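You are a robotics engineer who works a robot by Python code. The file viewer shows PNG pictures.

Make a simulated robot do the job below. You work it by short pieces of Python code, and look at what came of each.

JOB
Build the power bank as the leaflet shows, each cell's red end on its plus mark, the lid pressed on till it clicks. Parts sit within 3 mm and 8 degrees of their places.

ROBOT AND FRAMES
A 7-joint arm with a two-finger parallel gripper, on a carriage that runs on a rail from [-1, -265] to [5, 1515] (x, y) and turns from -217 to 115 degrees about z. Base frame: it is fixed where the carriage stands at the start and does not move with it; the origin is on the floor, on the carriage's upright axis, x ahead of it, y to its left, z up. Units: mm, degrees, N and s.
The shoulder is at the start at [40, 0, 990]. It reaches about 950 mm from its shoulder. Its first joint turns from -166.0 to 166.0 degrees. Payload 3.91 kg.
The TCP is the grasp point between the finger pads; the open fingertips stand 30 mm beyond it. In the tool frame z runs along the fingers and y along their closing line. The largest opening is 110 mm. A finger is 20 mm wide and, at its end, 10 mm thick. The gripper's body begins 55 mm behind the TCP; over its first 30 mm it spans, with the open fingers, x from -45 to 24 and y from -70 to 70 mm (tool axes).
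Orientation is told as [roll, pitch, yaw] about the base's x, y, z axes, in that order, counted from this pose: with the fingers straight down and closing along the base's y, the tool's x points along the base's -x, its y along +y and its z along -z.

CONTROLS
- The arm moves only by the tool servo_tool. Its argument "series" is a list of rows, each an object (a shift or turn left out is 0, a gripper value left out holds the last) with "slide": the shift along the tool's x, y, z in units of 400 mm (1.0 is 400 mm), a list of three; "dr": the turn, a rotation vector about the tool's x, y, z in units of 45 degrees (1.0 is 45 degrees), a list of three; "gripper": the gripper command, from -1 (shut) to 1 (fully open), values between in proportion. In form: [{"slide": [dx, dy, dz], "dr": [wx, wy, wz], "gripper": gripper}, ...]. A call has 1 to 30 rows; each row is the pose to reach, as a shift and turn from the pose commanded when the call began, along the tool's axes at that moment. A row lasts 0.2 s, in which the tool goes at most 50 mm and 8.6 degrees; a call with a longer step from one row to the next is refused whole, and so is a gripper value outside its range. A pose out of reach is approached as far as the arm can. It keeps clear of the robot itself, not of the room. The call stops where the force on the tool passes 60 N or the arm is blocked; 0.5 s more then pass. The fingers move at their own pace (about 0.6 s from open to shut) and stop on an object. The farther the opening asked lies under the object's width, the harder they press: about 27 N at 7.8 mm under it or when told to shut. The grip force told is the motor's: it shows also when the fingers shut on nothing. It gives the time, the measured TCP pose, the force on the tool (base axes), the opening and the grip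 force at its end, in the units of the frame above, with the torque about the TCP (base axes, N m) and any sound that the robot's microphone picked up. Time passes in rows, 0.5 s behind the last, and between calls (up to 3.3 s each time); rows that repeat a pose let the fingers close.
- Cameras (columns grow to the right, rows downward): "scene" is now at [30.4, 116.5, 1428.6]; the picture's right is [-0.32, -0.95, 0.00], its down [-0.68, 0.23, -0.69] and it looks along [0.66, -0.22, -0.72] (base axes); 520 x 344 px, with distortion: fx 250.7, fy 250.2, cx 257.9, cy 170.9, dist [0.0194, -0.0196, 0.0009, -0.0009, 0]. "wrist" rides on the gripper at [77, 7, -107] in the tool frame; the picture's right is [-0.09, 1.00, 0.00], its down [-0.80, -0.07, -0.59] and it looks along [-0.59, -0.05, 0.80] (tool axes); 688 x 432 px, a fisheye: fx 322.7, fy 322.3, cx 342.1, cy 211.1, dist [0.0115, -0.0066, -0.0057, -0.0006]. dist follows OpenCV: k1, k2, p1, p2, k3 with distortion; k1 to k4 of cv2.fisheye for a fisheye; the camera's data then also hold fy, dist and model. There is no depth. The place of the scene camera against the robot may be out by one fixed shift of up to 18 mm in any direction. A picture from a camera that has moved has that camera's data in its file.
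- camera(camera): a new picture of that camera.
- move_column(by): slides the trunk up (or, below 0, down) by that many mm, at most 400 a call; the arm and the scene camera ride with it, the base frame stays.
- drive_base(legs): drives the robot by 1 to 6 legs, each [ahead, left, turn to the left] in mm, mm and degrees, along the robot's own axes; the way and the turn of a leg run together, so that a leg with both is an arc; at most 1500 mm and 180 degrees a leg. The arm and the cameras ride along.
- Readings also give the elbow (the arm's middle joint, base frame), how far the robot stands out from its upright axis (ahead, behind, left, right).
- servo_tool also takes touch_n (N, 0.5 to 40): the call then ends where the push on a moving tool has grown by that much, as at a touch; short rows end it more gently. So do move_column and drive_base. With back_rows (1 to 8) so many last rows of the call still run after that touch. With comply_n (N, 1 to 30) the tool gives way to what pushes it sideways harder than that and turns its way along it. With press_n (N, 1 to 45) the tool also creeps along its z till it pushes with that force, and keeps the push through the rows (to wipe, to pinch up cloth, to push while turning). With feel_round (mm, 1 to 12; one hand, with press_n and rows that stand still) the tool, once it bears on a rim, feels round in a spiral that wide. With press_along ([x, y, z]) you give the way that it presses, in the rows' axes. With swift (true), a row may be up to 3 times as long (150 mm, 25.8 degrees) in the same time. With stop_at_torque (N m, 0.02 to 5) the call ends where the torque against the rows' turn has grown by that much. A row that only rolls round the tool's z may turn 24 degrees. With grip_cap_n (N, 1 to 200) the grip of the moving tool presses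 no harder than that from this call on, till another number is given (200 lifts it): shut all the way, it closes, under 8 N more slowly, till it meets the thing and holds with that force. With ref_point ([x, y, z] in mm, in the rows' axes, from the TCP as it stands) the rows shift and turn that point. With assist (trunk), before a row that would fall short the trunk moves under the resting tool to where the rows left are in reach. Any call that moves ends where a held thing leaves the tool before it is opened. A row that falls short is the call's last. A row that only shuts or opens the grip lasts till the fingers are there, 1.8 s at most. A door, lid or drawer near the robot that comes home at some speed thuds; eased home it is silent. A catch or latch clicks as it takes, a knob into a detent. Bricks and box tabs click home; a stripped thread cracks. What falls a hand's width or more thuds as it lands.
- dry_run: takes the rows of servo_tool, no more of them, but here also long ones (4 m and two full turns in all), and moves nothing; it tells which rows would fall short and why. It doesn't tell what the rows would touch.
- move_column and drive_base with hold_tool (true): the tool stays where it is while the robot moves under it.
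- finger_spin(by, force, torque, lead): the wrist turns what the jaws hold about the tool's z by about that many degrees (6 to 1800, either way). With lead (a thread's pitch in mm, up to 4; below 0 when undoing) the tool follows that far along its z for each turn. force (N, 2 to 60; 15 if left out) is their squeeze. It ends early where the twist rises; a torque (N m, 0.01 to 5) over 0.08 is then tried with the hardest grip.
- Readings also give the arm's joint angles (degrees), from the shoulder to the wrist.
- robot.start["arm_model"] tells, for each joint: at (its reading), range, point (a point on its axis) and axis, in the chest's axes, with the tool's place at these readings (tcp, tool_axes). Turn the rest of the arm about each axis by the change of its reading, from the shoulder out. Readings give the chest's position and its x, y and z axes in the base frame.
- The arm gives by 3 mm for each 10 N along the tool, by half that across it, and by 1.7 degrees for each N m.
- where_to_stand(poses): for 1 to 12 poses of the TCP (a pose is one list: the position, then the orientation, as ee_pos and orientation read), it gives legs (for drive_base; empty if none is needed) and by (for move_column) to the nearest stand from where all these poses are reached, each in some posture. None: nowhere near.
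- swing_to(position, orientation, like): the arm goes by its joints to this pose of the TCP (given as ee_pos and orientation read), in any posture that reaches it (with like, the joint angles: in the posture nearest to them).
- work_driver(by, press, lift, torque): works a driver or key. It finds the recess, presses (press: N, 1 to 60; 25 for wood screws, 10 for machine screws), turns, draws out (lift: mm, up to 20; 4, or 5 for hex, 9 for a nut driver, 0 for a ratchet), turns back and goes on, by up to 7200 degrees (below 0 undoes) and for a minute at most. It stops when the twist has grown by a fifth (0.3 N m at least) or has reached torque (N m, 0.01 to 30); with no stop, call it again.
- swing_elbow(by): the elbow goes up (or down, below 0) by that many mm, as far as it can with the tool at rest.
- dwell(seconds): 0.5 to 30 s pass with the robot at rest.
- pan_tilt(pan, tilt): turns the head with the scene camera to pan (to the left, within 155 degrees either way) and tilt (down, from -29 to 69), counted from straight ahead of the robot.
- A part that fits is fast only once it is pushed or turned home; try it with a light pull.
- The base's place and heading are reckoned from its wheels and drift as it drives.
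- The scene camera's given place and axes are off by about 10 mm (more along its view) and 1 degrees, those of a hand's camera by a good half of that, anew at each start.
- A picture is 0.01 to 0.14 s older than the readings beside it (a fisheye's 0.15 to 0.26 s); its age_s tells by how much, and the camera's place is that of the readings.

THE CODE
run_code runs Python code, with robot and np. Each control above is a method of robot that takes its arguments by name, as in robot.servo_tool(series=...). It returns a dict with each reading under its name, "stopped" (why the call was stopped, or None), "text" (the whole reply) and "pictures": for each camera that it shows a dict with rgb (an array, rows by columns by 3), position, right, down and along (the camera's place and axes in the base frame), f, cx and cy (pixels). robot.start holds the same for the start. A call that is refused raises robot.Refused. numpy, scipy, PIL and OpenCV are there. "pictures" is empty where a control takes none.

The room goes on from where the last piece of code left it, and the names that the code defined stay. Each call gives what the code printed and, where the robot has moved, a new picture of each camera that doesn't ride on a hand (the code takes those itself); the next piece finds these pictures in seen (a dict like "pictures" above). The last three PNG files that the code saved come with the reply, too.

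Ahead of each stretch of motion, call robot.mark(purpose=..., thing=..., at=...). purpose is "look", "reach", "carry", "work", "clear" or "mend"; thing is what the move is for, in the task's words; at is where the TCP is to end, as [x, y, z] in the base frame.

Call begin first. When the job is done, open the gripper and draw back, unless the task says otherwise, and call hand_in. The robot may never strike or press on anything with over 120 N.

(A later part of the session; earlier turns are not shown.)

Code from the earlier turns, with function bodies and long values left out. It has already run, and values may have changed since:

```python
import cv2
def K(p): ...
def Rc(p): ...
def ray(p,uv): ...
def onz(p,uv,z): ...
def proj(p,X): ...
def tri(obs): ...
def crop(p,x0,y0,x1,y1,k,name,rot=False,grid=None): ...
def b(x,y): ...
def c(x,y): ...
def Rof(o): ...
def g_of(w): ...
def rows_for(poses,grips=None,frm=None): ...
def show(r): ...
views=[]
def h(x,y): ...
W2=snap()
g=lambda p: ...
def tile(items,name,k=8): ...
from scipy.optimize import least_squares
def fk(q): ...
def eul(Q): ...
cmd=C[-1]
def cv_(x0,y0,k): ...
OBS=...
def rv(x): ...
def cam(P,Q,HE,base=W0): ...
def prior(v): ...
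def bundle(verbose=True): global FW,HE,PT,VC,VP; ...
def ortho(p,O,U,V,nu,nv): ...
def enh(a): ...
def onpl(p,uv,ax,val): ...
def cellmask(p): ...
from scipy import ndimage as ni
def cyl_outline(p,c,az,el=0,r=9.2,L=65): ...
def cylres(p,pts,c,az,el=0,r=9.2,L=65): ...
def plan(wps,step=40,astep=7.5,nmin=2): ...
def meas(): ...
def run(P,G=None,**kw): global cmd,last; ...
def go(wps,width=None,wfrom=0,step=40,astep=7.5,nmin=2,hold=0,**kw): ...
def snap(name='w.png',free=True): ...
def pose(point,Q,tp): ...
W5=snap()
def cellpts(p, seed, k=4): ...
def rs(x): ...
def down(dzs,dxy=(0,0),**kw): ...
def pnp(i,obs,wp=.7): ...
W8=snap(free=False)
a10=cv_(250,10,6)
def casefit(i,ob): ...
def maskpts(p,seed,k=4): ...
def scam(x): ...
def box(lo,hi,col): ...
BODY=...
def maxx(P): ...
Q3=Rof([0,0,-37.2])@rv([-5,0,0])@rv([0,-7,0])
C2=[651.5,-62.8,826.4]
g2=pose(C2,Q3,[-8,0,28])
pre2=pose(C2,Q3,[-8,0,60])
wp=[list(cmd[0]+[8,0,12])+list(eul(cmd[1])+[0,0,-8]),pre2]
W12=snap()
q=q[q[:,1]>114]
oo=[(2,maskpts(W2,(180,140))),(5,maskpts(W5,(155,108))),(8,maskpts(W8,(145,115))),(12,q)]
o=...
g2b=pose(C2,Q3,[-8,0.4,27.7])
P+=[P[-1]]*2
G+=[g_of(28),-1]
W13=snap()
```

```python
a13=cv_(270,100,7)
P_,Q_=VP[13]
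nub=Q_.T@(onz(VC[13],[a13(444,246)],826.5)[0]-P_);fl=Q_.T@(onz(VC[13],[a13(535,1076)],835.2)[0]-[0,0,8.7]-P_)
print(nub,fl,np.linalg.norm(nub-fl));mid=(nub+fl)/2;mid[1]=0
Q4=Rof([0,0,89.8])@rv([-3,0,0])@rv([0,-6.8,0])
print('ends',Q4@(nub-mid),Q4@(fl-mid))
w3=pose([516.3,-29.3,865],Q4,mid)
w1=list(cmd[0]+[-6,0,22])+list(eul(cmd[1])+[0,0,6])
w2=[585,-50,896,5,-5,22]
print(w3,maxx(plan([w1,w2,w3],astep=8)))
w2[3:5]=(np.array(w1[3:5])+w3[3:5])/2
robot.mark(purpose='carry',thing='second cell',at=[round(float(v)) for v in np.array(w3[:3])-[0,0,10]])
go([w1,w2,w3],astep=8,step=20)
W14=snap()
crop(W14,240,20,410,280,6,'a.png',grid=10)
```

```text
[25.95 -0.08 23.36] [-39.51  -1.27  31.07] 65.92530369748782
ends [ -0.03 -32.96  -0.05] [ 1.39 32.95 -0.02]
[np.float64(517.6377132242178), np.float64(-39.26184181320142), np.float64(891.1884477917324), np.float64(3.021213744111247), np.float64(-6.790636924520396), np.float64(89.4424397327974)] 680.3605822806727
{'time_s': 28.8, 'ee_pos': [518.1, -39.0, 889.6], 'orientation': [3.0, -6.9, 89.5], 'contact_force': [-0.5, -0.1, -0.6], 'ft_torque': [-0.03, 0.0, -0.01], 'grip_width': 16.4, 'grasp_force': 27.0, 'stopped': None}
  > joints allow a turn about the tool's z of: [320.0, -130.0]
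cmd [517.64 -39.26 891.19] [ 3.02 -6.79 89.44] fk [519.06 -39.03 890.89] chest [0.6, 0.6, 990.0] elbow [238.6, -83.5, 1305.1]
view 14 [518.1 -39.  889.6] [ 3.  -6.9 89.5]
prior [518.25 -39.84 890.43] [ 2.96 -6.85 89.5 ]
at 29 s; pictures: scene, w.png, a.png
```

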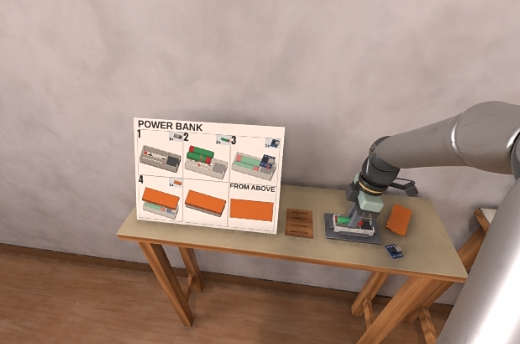

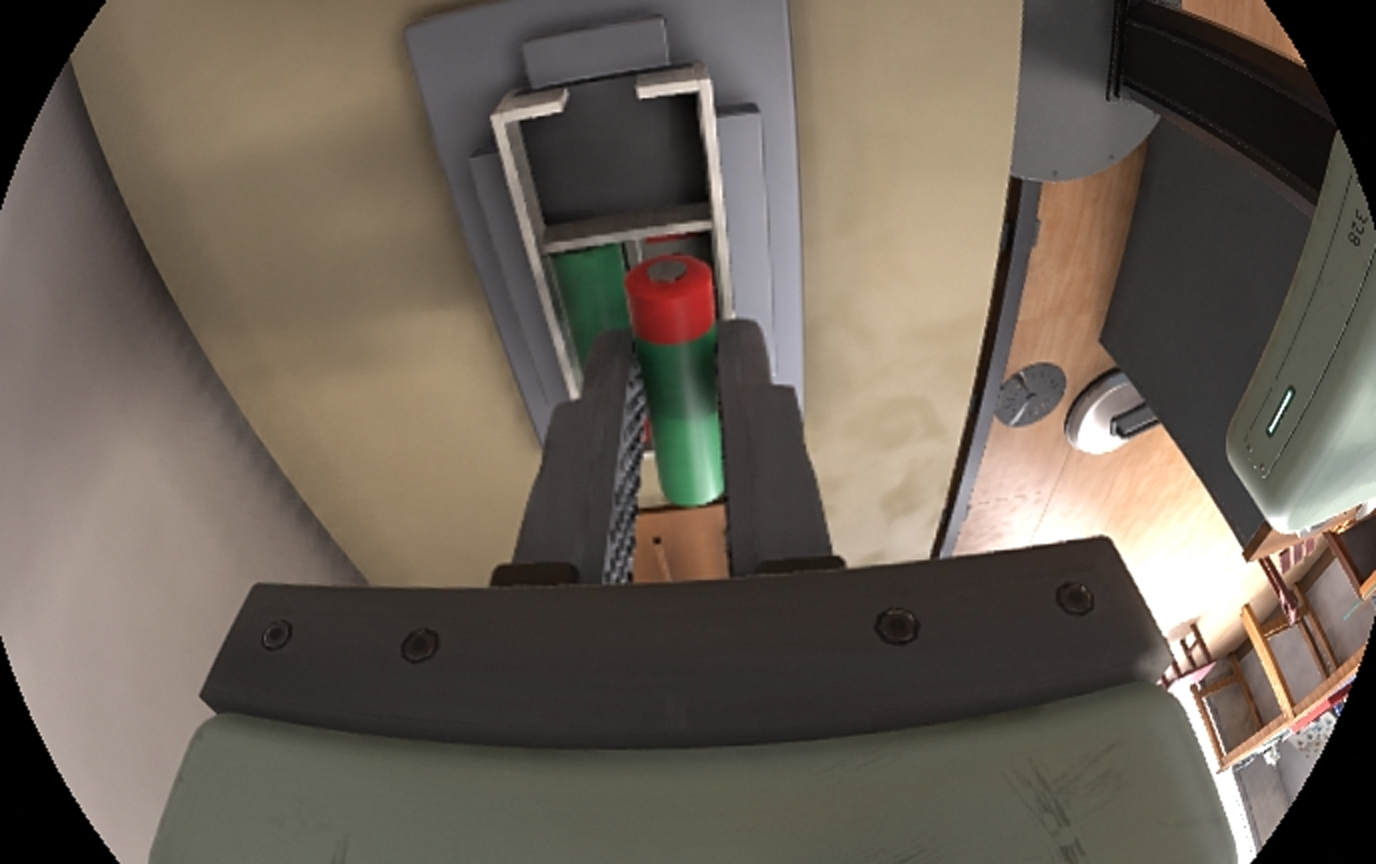

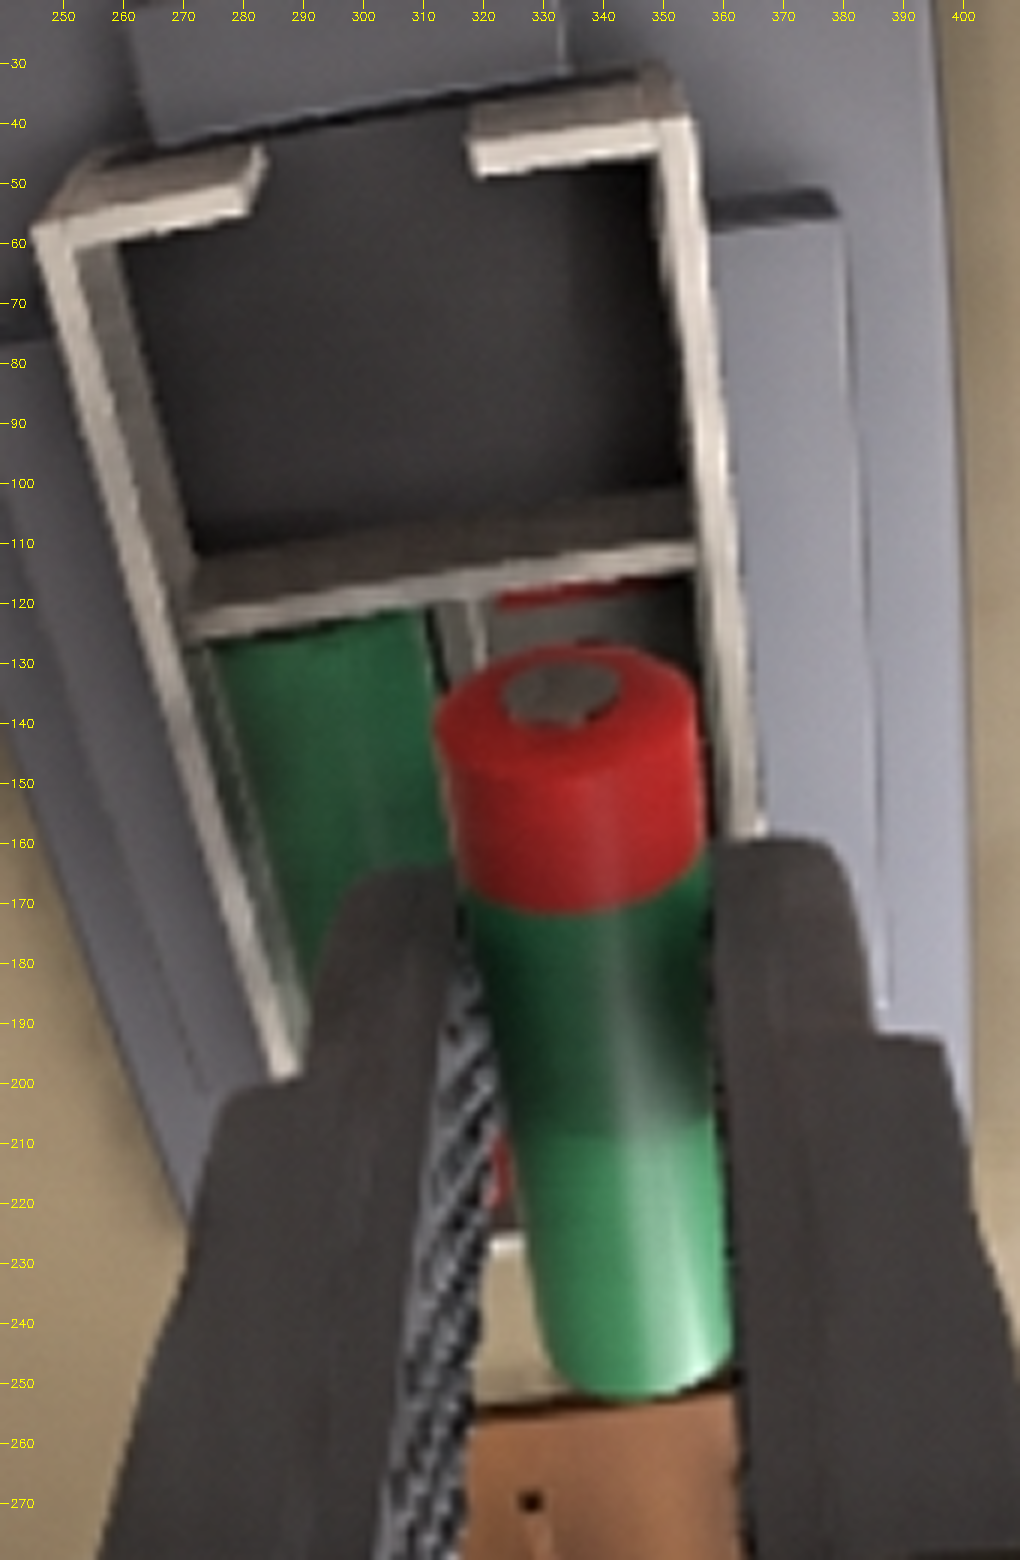

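```python
a14=cv_(240,20,6)
ob={n:a14(*u) for n,u in dict(case_fr=(30,228),case_nr=(693,116),notch_f=(250,212),notch_n=(478,178)).items()}
pnp(14,{'blk_n1':a14(843,218),'blk_n2':a14(889,1007),'blk_r1':h(522,44),'blk_r2':h(664,18),'plate_fr':h(404,31)})
for n,u in ob.items(): print(n,onz(VC[14],[u],849.8),PT[n])
P_,Q_=VP[14]
print('nub',P_+Q_@nub,'flat',P_+Q_@fl)
print('cross',onz(VC[14],[a14(560,589),a14(560,559)],847.3),'near wall',onz(VC[14],[a14(692,450),a14(726,450),a14(737,830),a14(768,830)],849.8),'end wall',onz(VC[14],[a14(508,1237),a14(508,1256)],849.8),'div',onz(VC[14],[a14(455,620),a14(484,620)],838.2))
for t in([10,8.5,30],[-10,8.5,30],[10,-8.5,30],[10,-16,30],[10,-20,30]): print(t,P_+Q_@t)
q=maskpts(W14,(338,155));q=q[((q[:,1]<160)&(q[:,1]>136))|((q[:,1]>222)&(q[:,0]<345))]
o=least_squares(lambda x:cylres(VC[14],q,[x[0],x[1],(P_+Q_@mid)[2]],x[2],0,x[3],x[4]),[516,-29,90,8.8,64],loss='soft_l1',f_scale=.5);print(o.x,np.std(o.fun))
```

```text
pnp [519.57 -40.76 890.74] [ 3.07 -6.95 88.17] [-0.53  0.14 -1.11  0.88  0.12 -0.59  0.72  0.73  0.1  -1.13]
case_fr [[549.19 -99.2  849.8 ]] [549.16 -99.57 850.01]
case_nr [[503.46 -99.18 849.8 ]] [503.62 -99.43 849.77]
notch_f [[533.96 -97.07 849.8 ]] [534.21 -97.07 850.95]
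notch_n [[518.31 -96.76 849.8 ]] [518.86 -96.98 850.69]
nub [517.67 -63.65 864.44] flat [520.55   2.22 864.65]
cross [[517.16 -63.02 847.3 ]
 [516.81 -65.57 847.3 ]] near wall [[506.09 -74.19 849.8 ]
 [503.63 -73.86 849.8 ]
 [505.7  -40.25 849.8 ]
 [503.16 -39.86 849.8 ]] end wall [[531.54   3.28 849.8 ]
 [531.96   5.91 849.8 ]] div [[526.36 -57.06 838.2 ]
 [524.01 -56.66 838.2 ]]
[10, 8.5, 30] [509.28 -46.79 860.25]
[-10, 8.5, 30] [509.91 -26.95 862.67]
[10, -8.5, 30] [526.25 -47.22 859.34]
[10, -16, 30] [533.74 -47.41 858.95]
[10, -20, 30] [537.73 -47.52 858.73]
[519.23 -35.82 101.45  14.55  67.54] 2.0478370502544183
at 29 s; pictures: none, as the robot has not moved
```

```python
VP[14]=prior(W14);VC[14]=cam(*VP[14],HE,W14);P_,Q_=VP[14]
for n,u in ob.items(): print(n,onz(VC[14],[u],849.8),PT[n])
print('nub',P_+Q_@nub,'flat',P_+Q_@fl)
print('cross',onz(VC[14],[a14(560,589),a14(560,559)],847.3),'near wall',onz(VC[14],[a14(692,450),a14(726,450),a14(737,830),a14(768,830)],849.8),'far',onz(VC[14],[a14(273,1075),a14(298,1075)],849.8),'end wall',onz(VC[14],[a14(508,1237),a14(508,1256)],849.8),'div',onz(VC[14],[a14(455,620),a14(484,620)],838.2))
print('blk',onz(VC[14],[a14(843,218),a14(889,1007),h(522,44),h(664,18)],834.8))
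zc=(P_+Q_@mid)[2]
print('cell sides',onz(VC[14],[a14(434,730),a14(695,700),a14(455,870),a14(708,840),a14(524,1240),a14(541,1340)],zc))
for i in (5,11): print(i,onz(VC[i],[OBS['blk_n1'][5],OBS['blk_n2'][5]] if i==5 else [a10(960,343),a10(283,80),a10(703,36)],834.8))
print(onz(VC[11],[a10(165,264),a10(809,210),a10(364,1378),a10(745,1359),a10(745,1379),a10(832,890),a10(801,885)],849.8),onz(VC[11],[a10(690,680)],847.3))
```

```text
case_fr [[549.24 -97.69 849.8 ]] [549.16 -99.57 850.01]
case_nr [[503.57 -98.74 849.8 ]] [503.62 -99.43 849.77]
notch_f [[533.97 -95.93 849.8 ]] [534.21 -97.07 850.95]
notch_n [[518.34 -95.98 849.8 ]] [518.86 -96.98 850.69]
nub [516.92 -62.81 864.16] flat [518.29   3.1  864.26]
cross [[516.42 -62.36 847.3 ]
 [516.14 -64.91 847.3 ]] near wall [[505.63 -73.76 849.8 ]
 [503.17 -73.49 849.8 ]
 [504.47 -39.95 849.8 ]
 [501.93 -39.63 849.8 ]] far [[547.35 -19.63 849.8 ]
 [545.12 -19.29 849.8 ]] end wall [[529.24   4.01 849.8 ]
 [529.6    6.64 849.8 ]] div [[525.49 -56.21 838.2 ]
 [523.13 -55.87 838.2 ]]
blk [[ 491.6   -86.15  834.8 ]
 [ 489.57   -7.06  834.8 ]
 [ 542.62 -109.58  834.8 ]
 [ 511.31 -110.56  834.8 ]]
cell sides [[526.02 -60.96 864.25]
 [507.74 -60.93 864.25]
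 [526.3  -48.95 864.25]
 [507.65 -49.04 864.25]
 [526.22  -9.91 864.25]
 [526.38   3.25 864.25]]
5 [[491.81 -86.25 834.8 ]
 [492.09  -6.74 834.8 ]]
11 [[ 492.26  -86.15  834.8 ]
 [ 542.45 -111.04  834.8 ]
 [ 510.37 -111.22  834.8 ]]
[[549.21 -99.27 849.8 ]
 [503.45 -98.98 849.8 ]
 [549.96   5.71 849.8 ]
 [512.84   3.28 849.8 ]
 [512.93   5.79 849.8 ]
 [503.95 -45.63 849.8 ]
 [506.4  -46.13 849.8 ]] [[514.29 -62.89 847.3 ]]
at 29 s; pictures: none, as the robot has not moved
```

```python
W15=snap()
print(W14['age_s'],W15['age_s'],W14['position'],W15['position'])
g8=lambda p:cv2.cvtColor(p['rgb'],cv2.COLOR_RGB2GRAY)
pts=np.array([a14(30,228),a14(693,116),a14(843,218),a14(531,1500),h(1030,395),h(1280,410),h(1110,90)],np.float32).reshape(-1,1,2)
n_,st,er=cv2.calcOpticalFlowPyrLK(g8(W14),g8(W15),pts,None);print((n_-pts).reshape(-1,2))
def edge(p,uv,d,w=5):
    ss=np.arange(-w,w+.01,.1);d=np.array(d,float)/np.linalg.norm(d);t=np.array([-d[1],d[0]]);v=0
    for k in(-2,-1,0,1,2):
        q=np.array(uv)+k*t+ss[:,None]*d;v=v+np.array([ni.map_coordinates(p['rgb'][...,j].astype(float),[q[:,1],q[:,0]],order=3) for j in range(3)])
    gr=ni.gaussian_filter1d((np.gradient(v,axis=1)**2).sum(0),4);return np.array(uv)+ss[np.argmax(gr)]*d
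for i,us in((2,[(236,62),(275,220),(340,392),(370,458),(1033,40),(1020,220),(990,400)]),(5,[(210,50),(290,330),(400,550),(1123,40),(1098,270),(1040,490)]),(11,[(186,50),(283,365),(380,555),(1092,40),(1072,260),(1015,490)]),(15,[(88,115),(200,350),(345,555),(1022,40),(1003,230),(945,510)])):
    print(i,onz(VC[i],[edge(views[i],h(*u),(1,0)) for u in us],817.4)[:,:2].round(1).tolist())
```

```text
view 15 [518.1 -39.  889.6] [ 3.  -6.9 89.5]
prior [518.25 -39.84 890.43] [ 2.96 -6.85 89.5 ]
0.233 0.233 [ 515.8 -130.4  987.1] [ 515.8 -130.4  987.1]
[[ 0.11  0.17]
 [-0.02  0.04]
 [ 0.8   0.19]
 [ 0.11 -0.33]
 [-0.07  0.23]
 [-0.02  0.07]
 [-0.13  0.77]]
2 [[688.3, -154.7], [688.4, -90.9], [688.1, -12.0], [688.2, 24.2], [415.8, -128.2], [415.8, -62.4], [416.3, 16.9]]
5 [[688.0, -132.4], [688.1, -23.5], [687.8, 93.8], [415.7, -104.0], [415.9, -34.0], [416.1, 54.6]]
11 [[689.1, -148.2], [689.1, -21.0], [689.2, 85.4], [415.5, -113.3], [415.9, -48.3], [416.3, 41.7]]
15 [[689.8, -133.7], [687.1, -37.6], [683.0, 83.7], [415.6, -102.0], [414.1, -42.0], [405.0, 94.9]]
at 29 s; pictures: w.png
```

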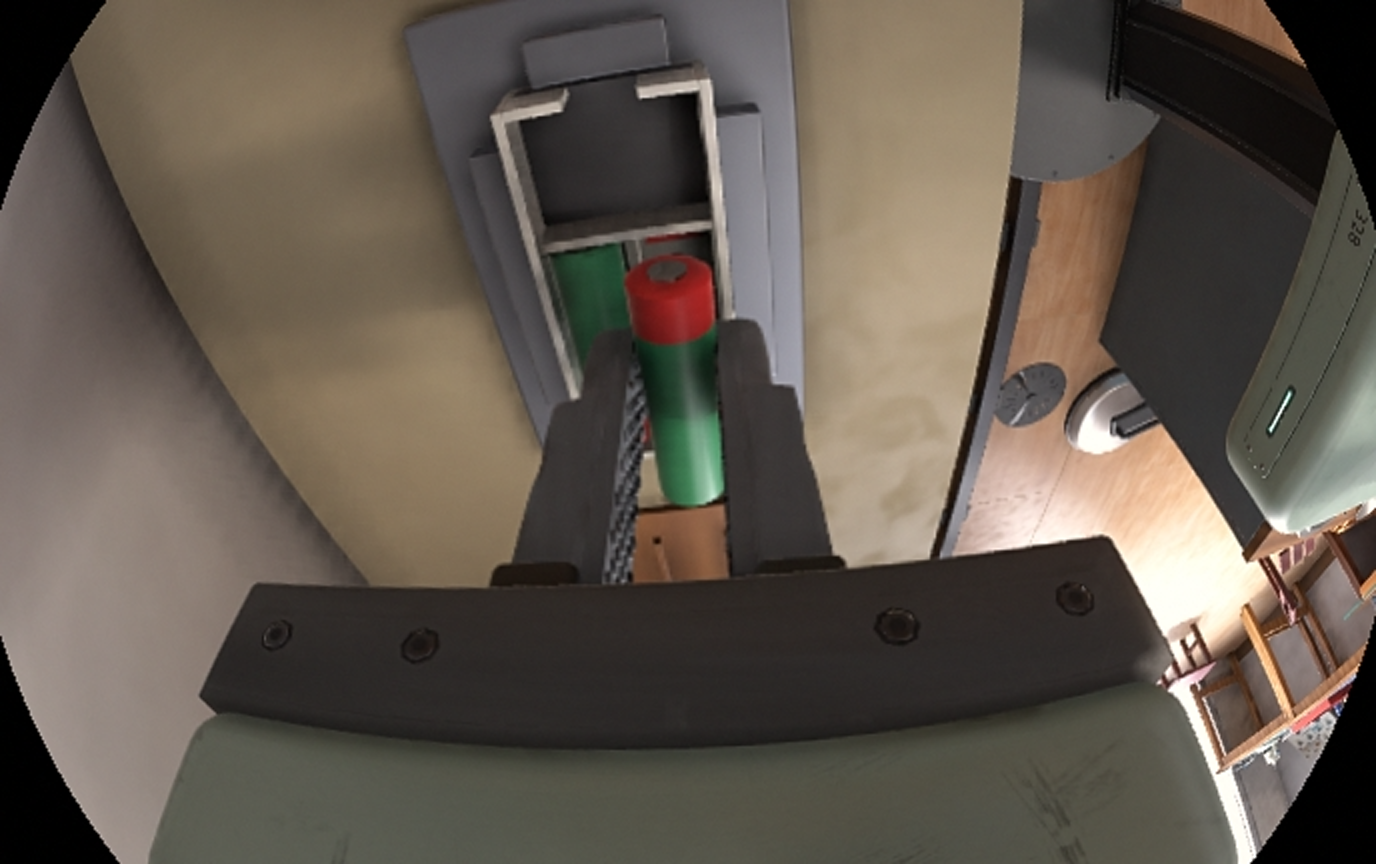

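```python
for i,us in((12,[(1240,32),(1050,180),(860,308),(620,478)]),(13,[(1270,70),(1050,240),(840,393),(650,521)])):
    print(i,onz(VC[i],[edge(views[i],h(*u),(.6,.8)) for u in us],817.4)[:,:2].round(1).tolist())
for i,us in((1,[(215,145),(290,278),(365,392),(495,562),(815,30),(878,260),(930,520)]),(3,[(472,30),(490,160),(525,335)]),(4,[(430,30),(460,220),(520,470)]),(0,[(390,275.5),(470,268),(560,255.5)])):
    print(i,onz(VC[i],[edge(views[i],h(*u) if i else u,(1,0) if i else (0,1),4) for u in us],817.4)[:,:2].round(1).tolist())
```

```text
12 [[692.5, 145.7], [690.8, 49.1], [689.6, -23.0], [687.8, -126.2]]
13 [[687.7, 124.8], [687.4, 31.6], [687.3, -38.5], [686.7, -109.9]]
1 [[687.8, -293.1], [687.5, -211.5], [688.1, -136.8], [687.5, 5.2], [417.1, -219.3], [416.7, -112.0], [416.5, 65.7]]
3 [[688.7, -12.2], [688.6, 26.5], [688.7, 84.8]]
4 [[687.8, -10.3], [687.9, 35.1], [687.9, 111.0]]
0 [[686.9, -281.5], [686.0, -122.4], [698.2, 98.2]]
at 29 s; pictures: none, as the robot has not moved
```

```python
last=robot.dwell(seconds=0.5);show(last)
W16=snap();crop(W16,240,20,410,280,6,'a.png',grid=10)
print(onz(VC[16],[edge(W16,h(*u),(1,0),8) for u in [(88,115),(200,350),(350,555),(1022,40),(1003,230)]],817.4)[:,:2].round(1).tolist())
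```

```text
{'time_s': 29.3, 'ee_pos': [518.2, -39.1, 889.6], 'orientation': [3.0, -6.9, 89.3], 'contact_force': [0.6, -0.4, -0.5], 'ft_torque': [0.01, 0.04, 0.01], 'grip_width': 16.4, 'grasp_force': 27.3, 'stopped': None}
  > mean force: [0.54, 0.21, -0.76]
view 16 [518.2 -39.1 889.6] [ 3.  -6.9 89.3]
prior [518.32 -39.91 890.46] [ 2.96 -6.85 89.39]
[[688.3, -133.4], [688.4, -38.2], [687.6, 83.1], [415.2, -101.9], [415.4, -41.9]]
at 29 s; pictures: scene, w.png, a.png
```

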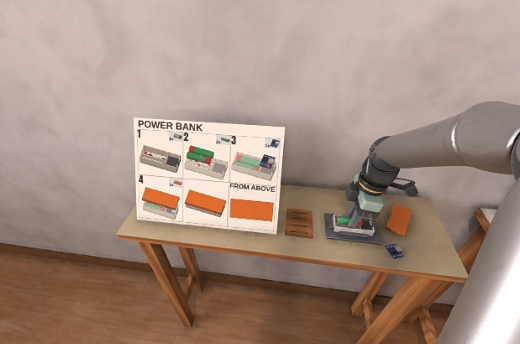

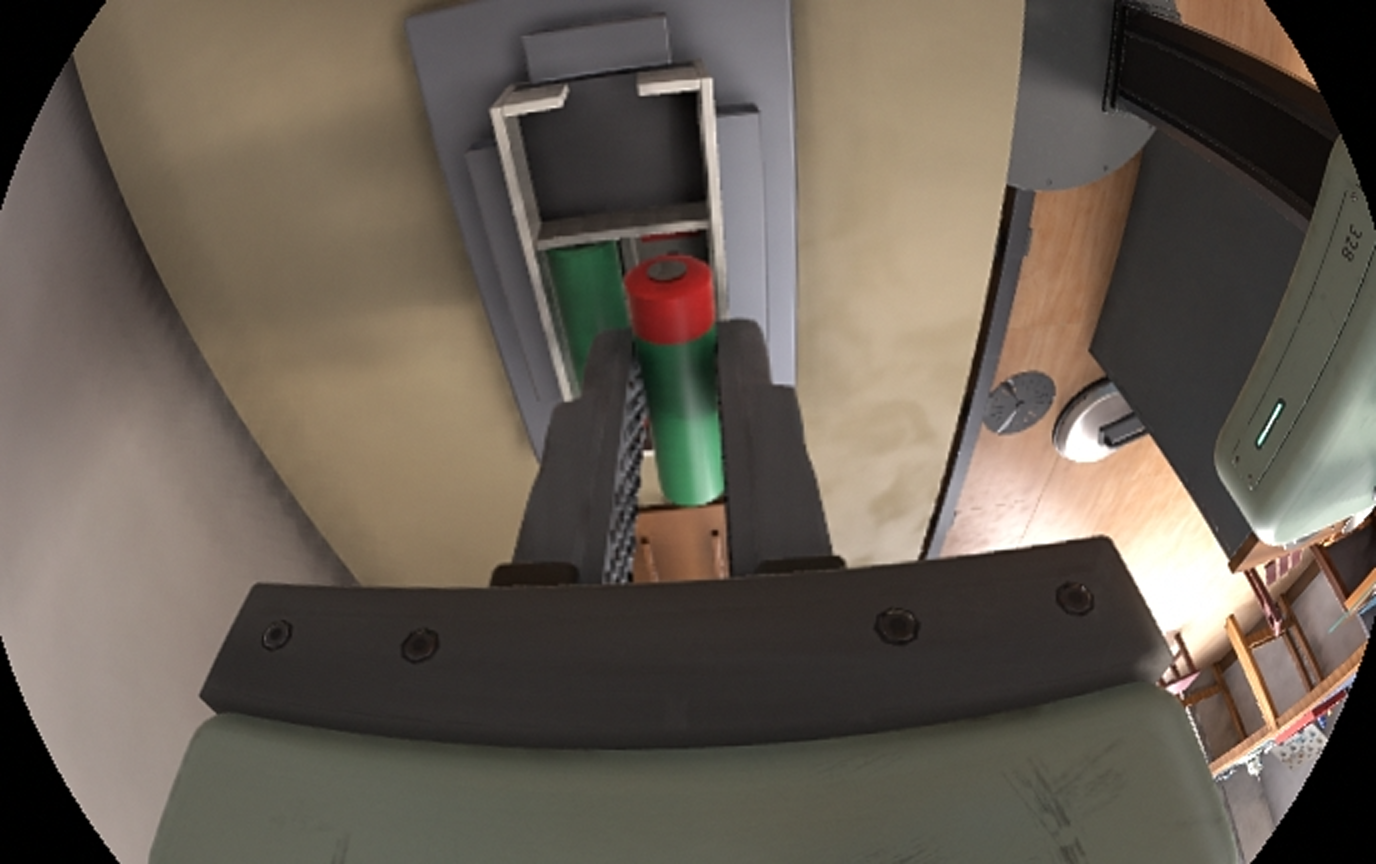

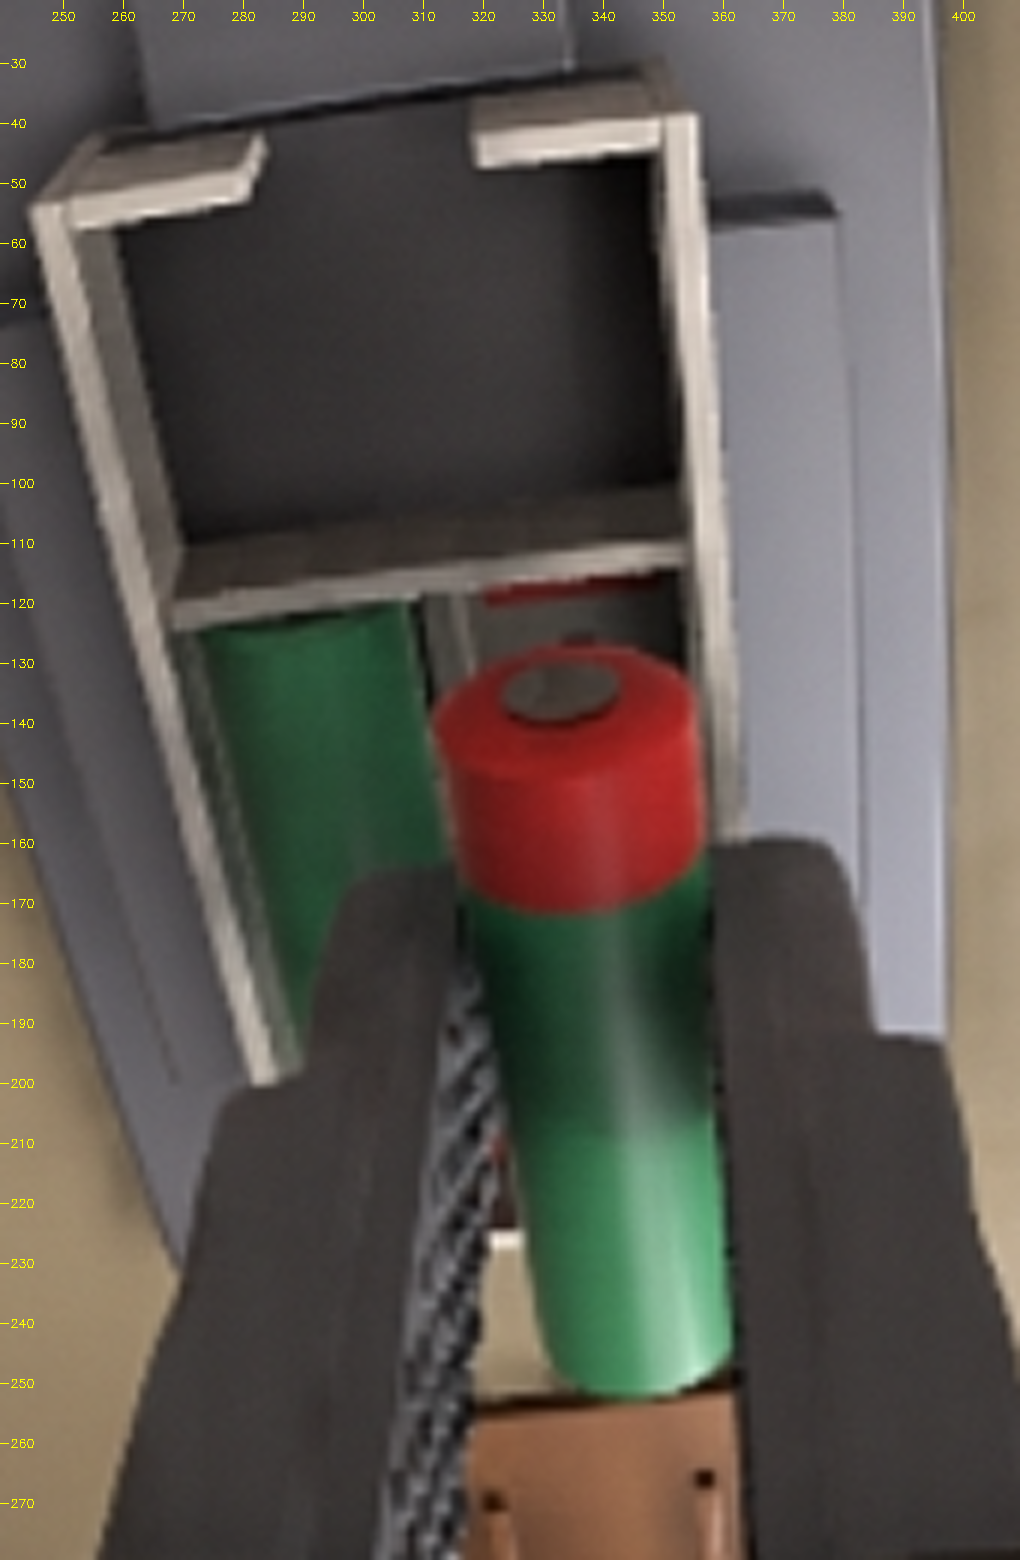

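```python
P_,Q_=VP[16];V=VC[16];zc=(P_+Q_@mid)[2]
print('corners',onz(V,[a14(29,207),a14(697,112)],849.8))
print('nub',P_+Q_@nub,'flat',P_+Q_@fl,zc)
print('cross',onz(V,[edge(W16,a14(560,582),(0,1),2),edge(W16,a14(560,553),(0,1),2)],847.3))
print('near wall',onz(V,[a14(686,450),a14(719,450),a14(719,830),a14(749,830)],849.8),'far',onz(V,[a14(251,1075),a14(278,1075)],849.8),'end wall',onz(V,[a14(508,1231),a14(508,1249)],849.8),'div',onz(V,[a14(441,620),a14(472,620)],838.2))
print('cell sides',onz(V,[a14(434,730),a14(695,700),a14(455,870),a14(708,840),a14(524,1240)],zc))
print('red face bottom',onz(V,[a14(572,646)],zc-8),'red face top',onz(V,[a14(552,770)],zc+8.5))
```

```text
corners [[548.94 -99.34 849.8 ]
 [503.24 -99.04 849.8 ]]
nub [516.95 -62.88 864.19] flat [518.44   3.03 864.29] 864.2758949884994
cross [[516.39 -63.02 847.3 ]
 [516.09 -65.57 847.3 ]]
near wall [[506.07 -73.85 849.8 ]
 [503.69 -73.58 849.8 ]
 [506.02 -40.17 849.8 ]
 [503.56 -39.85 849.8 ]] far [[549.44 -20.04 849.8 ]
 [547.02 -19.66 849.8 ]] end wall [[529.28   3.13 849.8 ]
 [529.62   5.6  849.8 ]] div [[526.67 -56.45 838.2 ]
 [524.15 -56.08 838.2 ]]
cell sides [[526.06 -61.05 864.28]
 [507.77 -60.98 864.28]
 [526.36 -49.04 864.28]
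 [507.7  -49.09 864.28]
 [526.34 -10.   864.28]]
red face bottom [[515.93 -62.09 856.28]] red face top [[517.95 -61.8  872.78]]
at 29 s; pictures: none, as the robot has not moved
```

```python
P0,Q=cmd
run([(P0+d,Q) for d in ([-.6,.3,-2.5],[-1.1,.5,-5],[-1.1,.5,-7],[-1.1,.5,-8.3],[-1.1,.5,-8.9])],touch_n=3)
W17=snap();crop(W17,240,20,410,280,6,'a.png',grid=10);crop(W17,290,95,380,165,12,'b.png',grid=10)
```

```text
{'time_s': 30.5, 'ee_pos': [516.5, -39.7, 880.7], 'orientation': [3.0, -6.9, 89.3], 'contact_force': [0.4, 1.2, -1.0], 'ft_torque': [0.02, 0.03, 0.02], 'grip_width': 16.4, 'grasp_force': 27.6, 'stopped': None}
  > joints allow a turn about the tool's z of: [320.0, -130.0]
cmd [516.54 -38.76 882.29] [ 3.02 -6.79 89.44] fk [516.33 -39.53 881.74] chest [0.6, 0.6, 990.0] elbow [240.5, -89.7, 1302.6]
view 17 [516.5 -39.7 880.7] [ 3.  -6.9 89.3]
prior [516.6  -39.55 881.92] [ 2.97 -6.86 89.36]
at 31 s; pictures: scene, w.png, a.png, b.png
```

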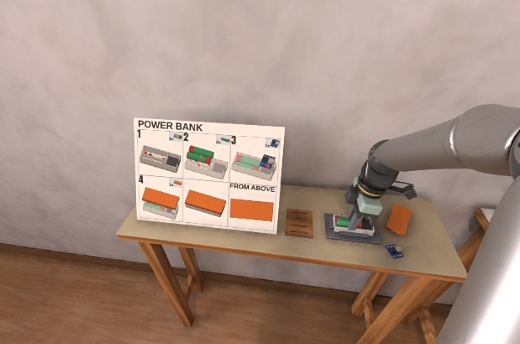

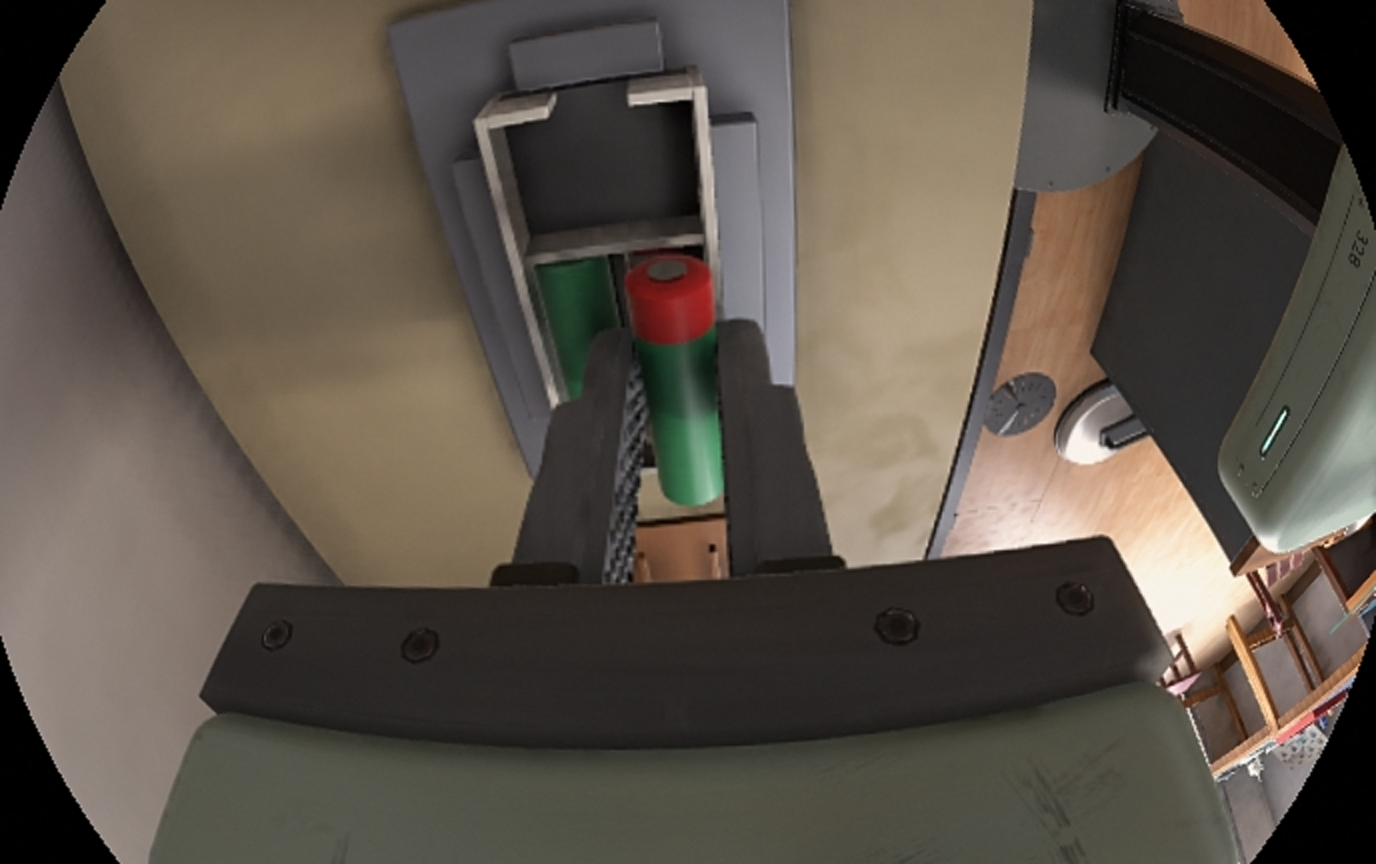

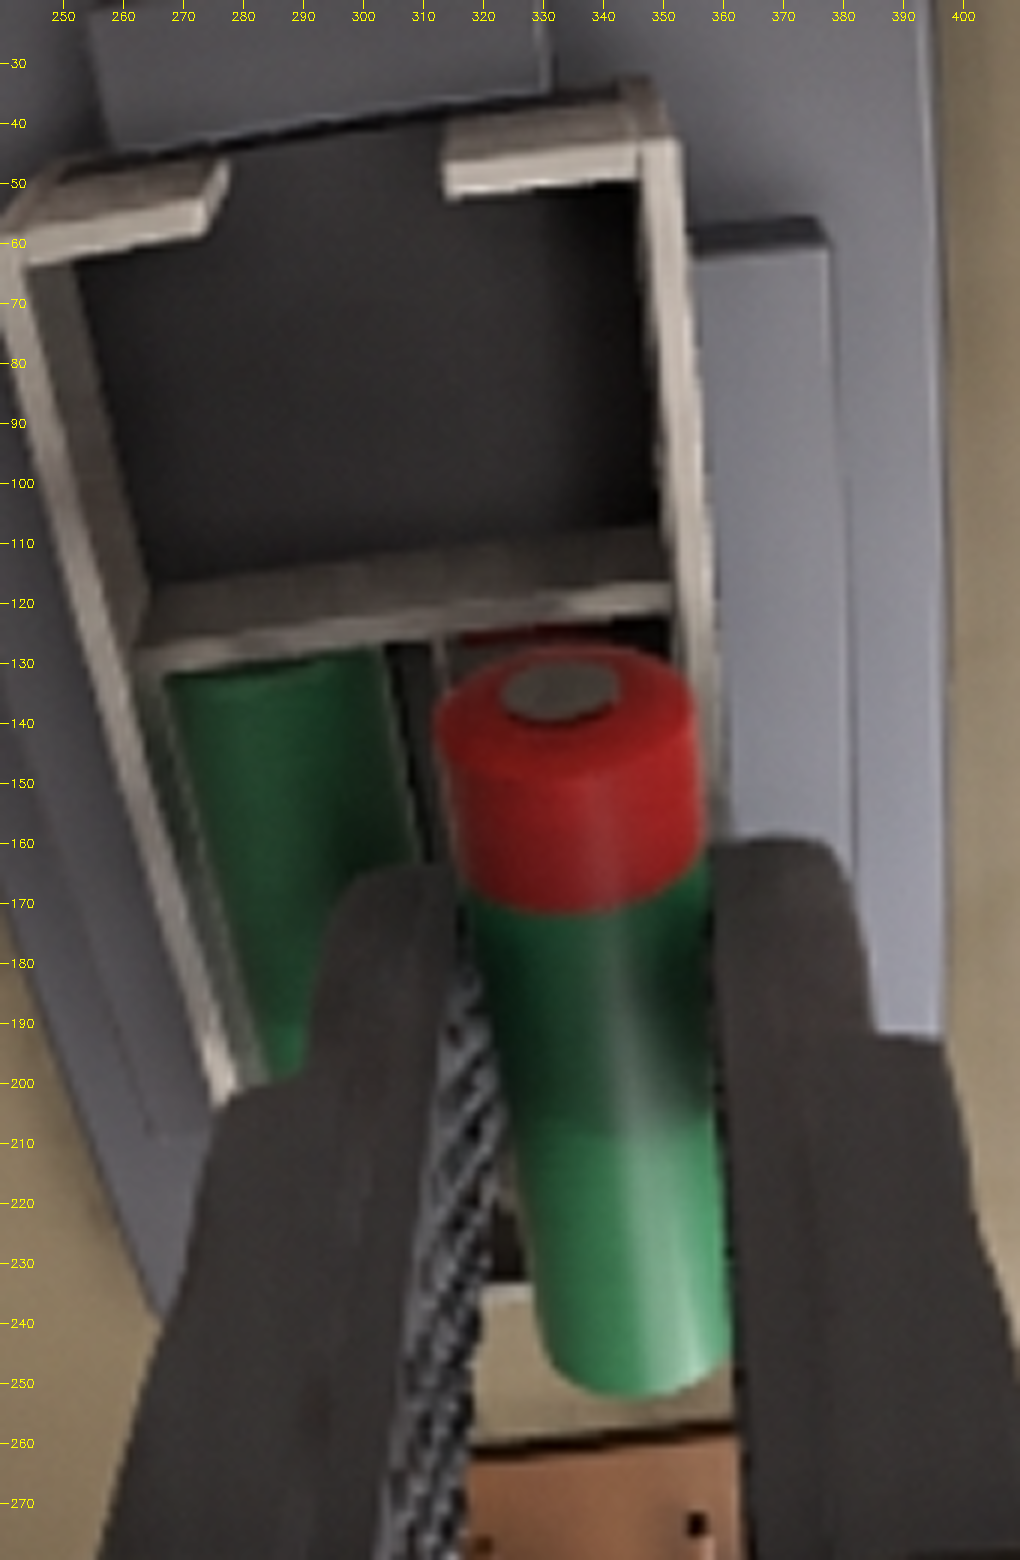

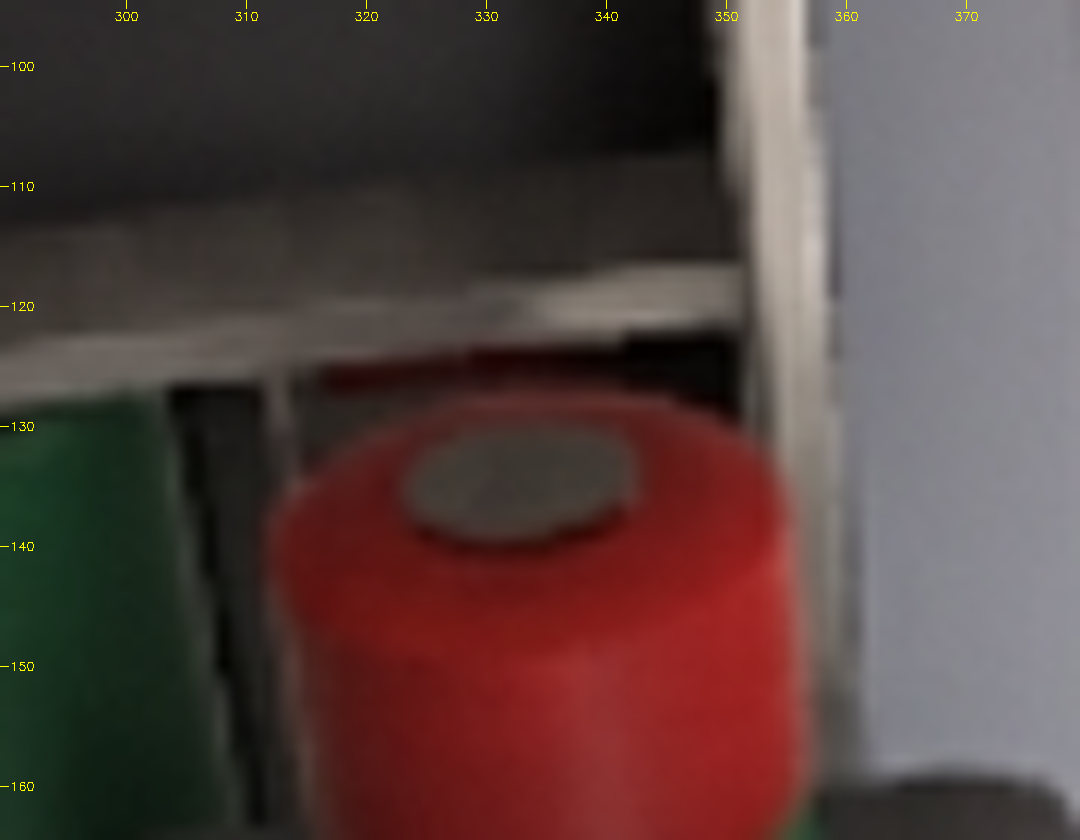

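```python
robot.mark(purpose='clear',thing='second cell',at=[round(float(v)) for v in cmd[0]])
run([cmd,cmd],[g_of(22),g_of(22)])
W18=snap();crop(W18,225,20,395,280,6,'a.png',grid=10);
S=robot.camera(camera='scene')['pictures']['scene'];crop(S,315,170,395,250,12,'b.png',grid=10)
```

```text
{'time_s': 31.3, 'ee_pos': [516.6, -39.9, 880.5], 'orientation': [3.0, -6.9, 89.3], 'contact_force': [-0.2, -0.5, -0.3], 'ft_torque': [0.01, -0.02, 0.01], 'grip_width': 21.5, 'grasp_force': 0.0, 'stopped': None}
  > mean force: [-0.03, 0.13, 0.08]
  > joints allow a turn about the tool's z of: [320.0, -130.0]
cmd [516.54 -38.76 882.29] [ 3.02 -6.79 89.44] fk [516.33 -39.53 881.74] chest [0.6, 0.6, 990.0] elbow [238.9, -89.0, 1304.4]
view 18 [516.6 -39.9 880.5] [ 3.  -6.9 89.3]
prior [516.66 -39.65 881.82] [ 2.97 -6.86 89.37]
at 31 s; pictures: scene, w.png, a.png, b.png
```

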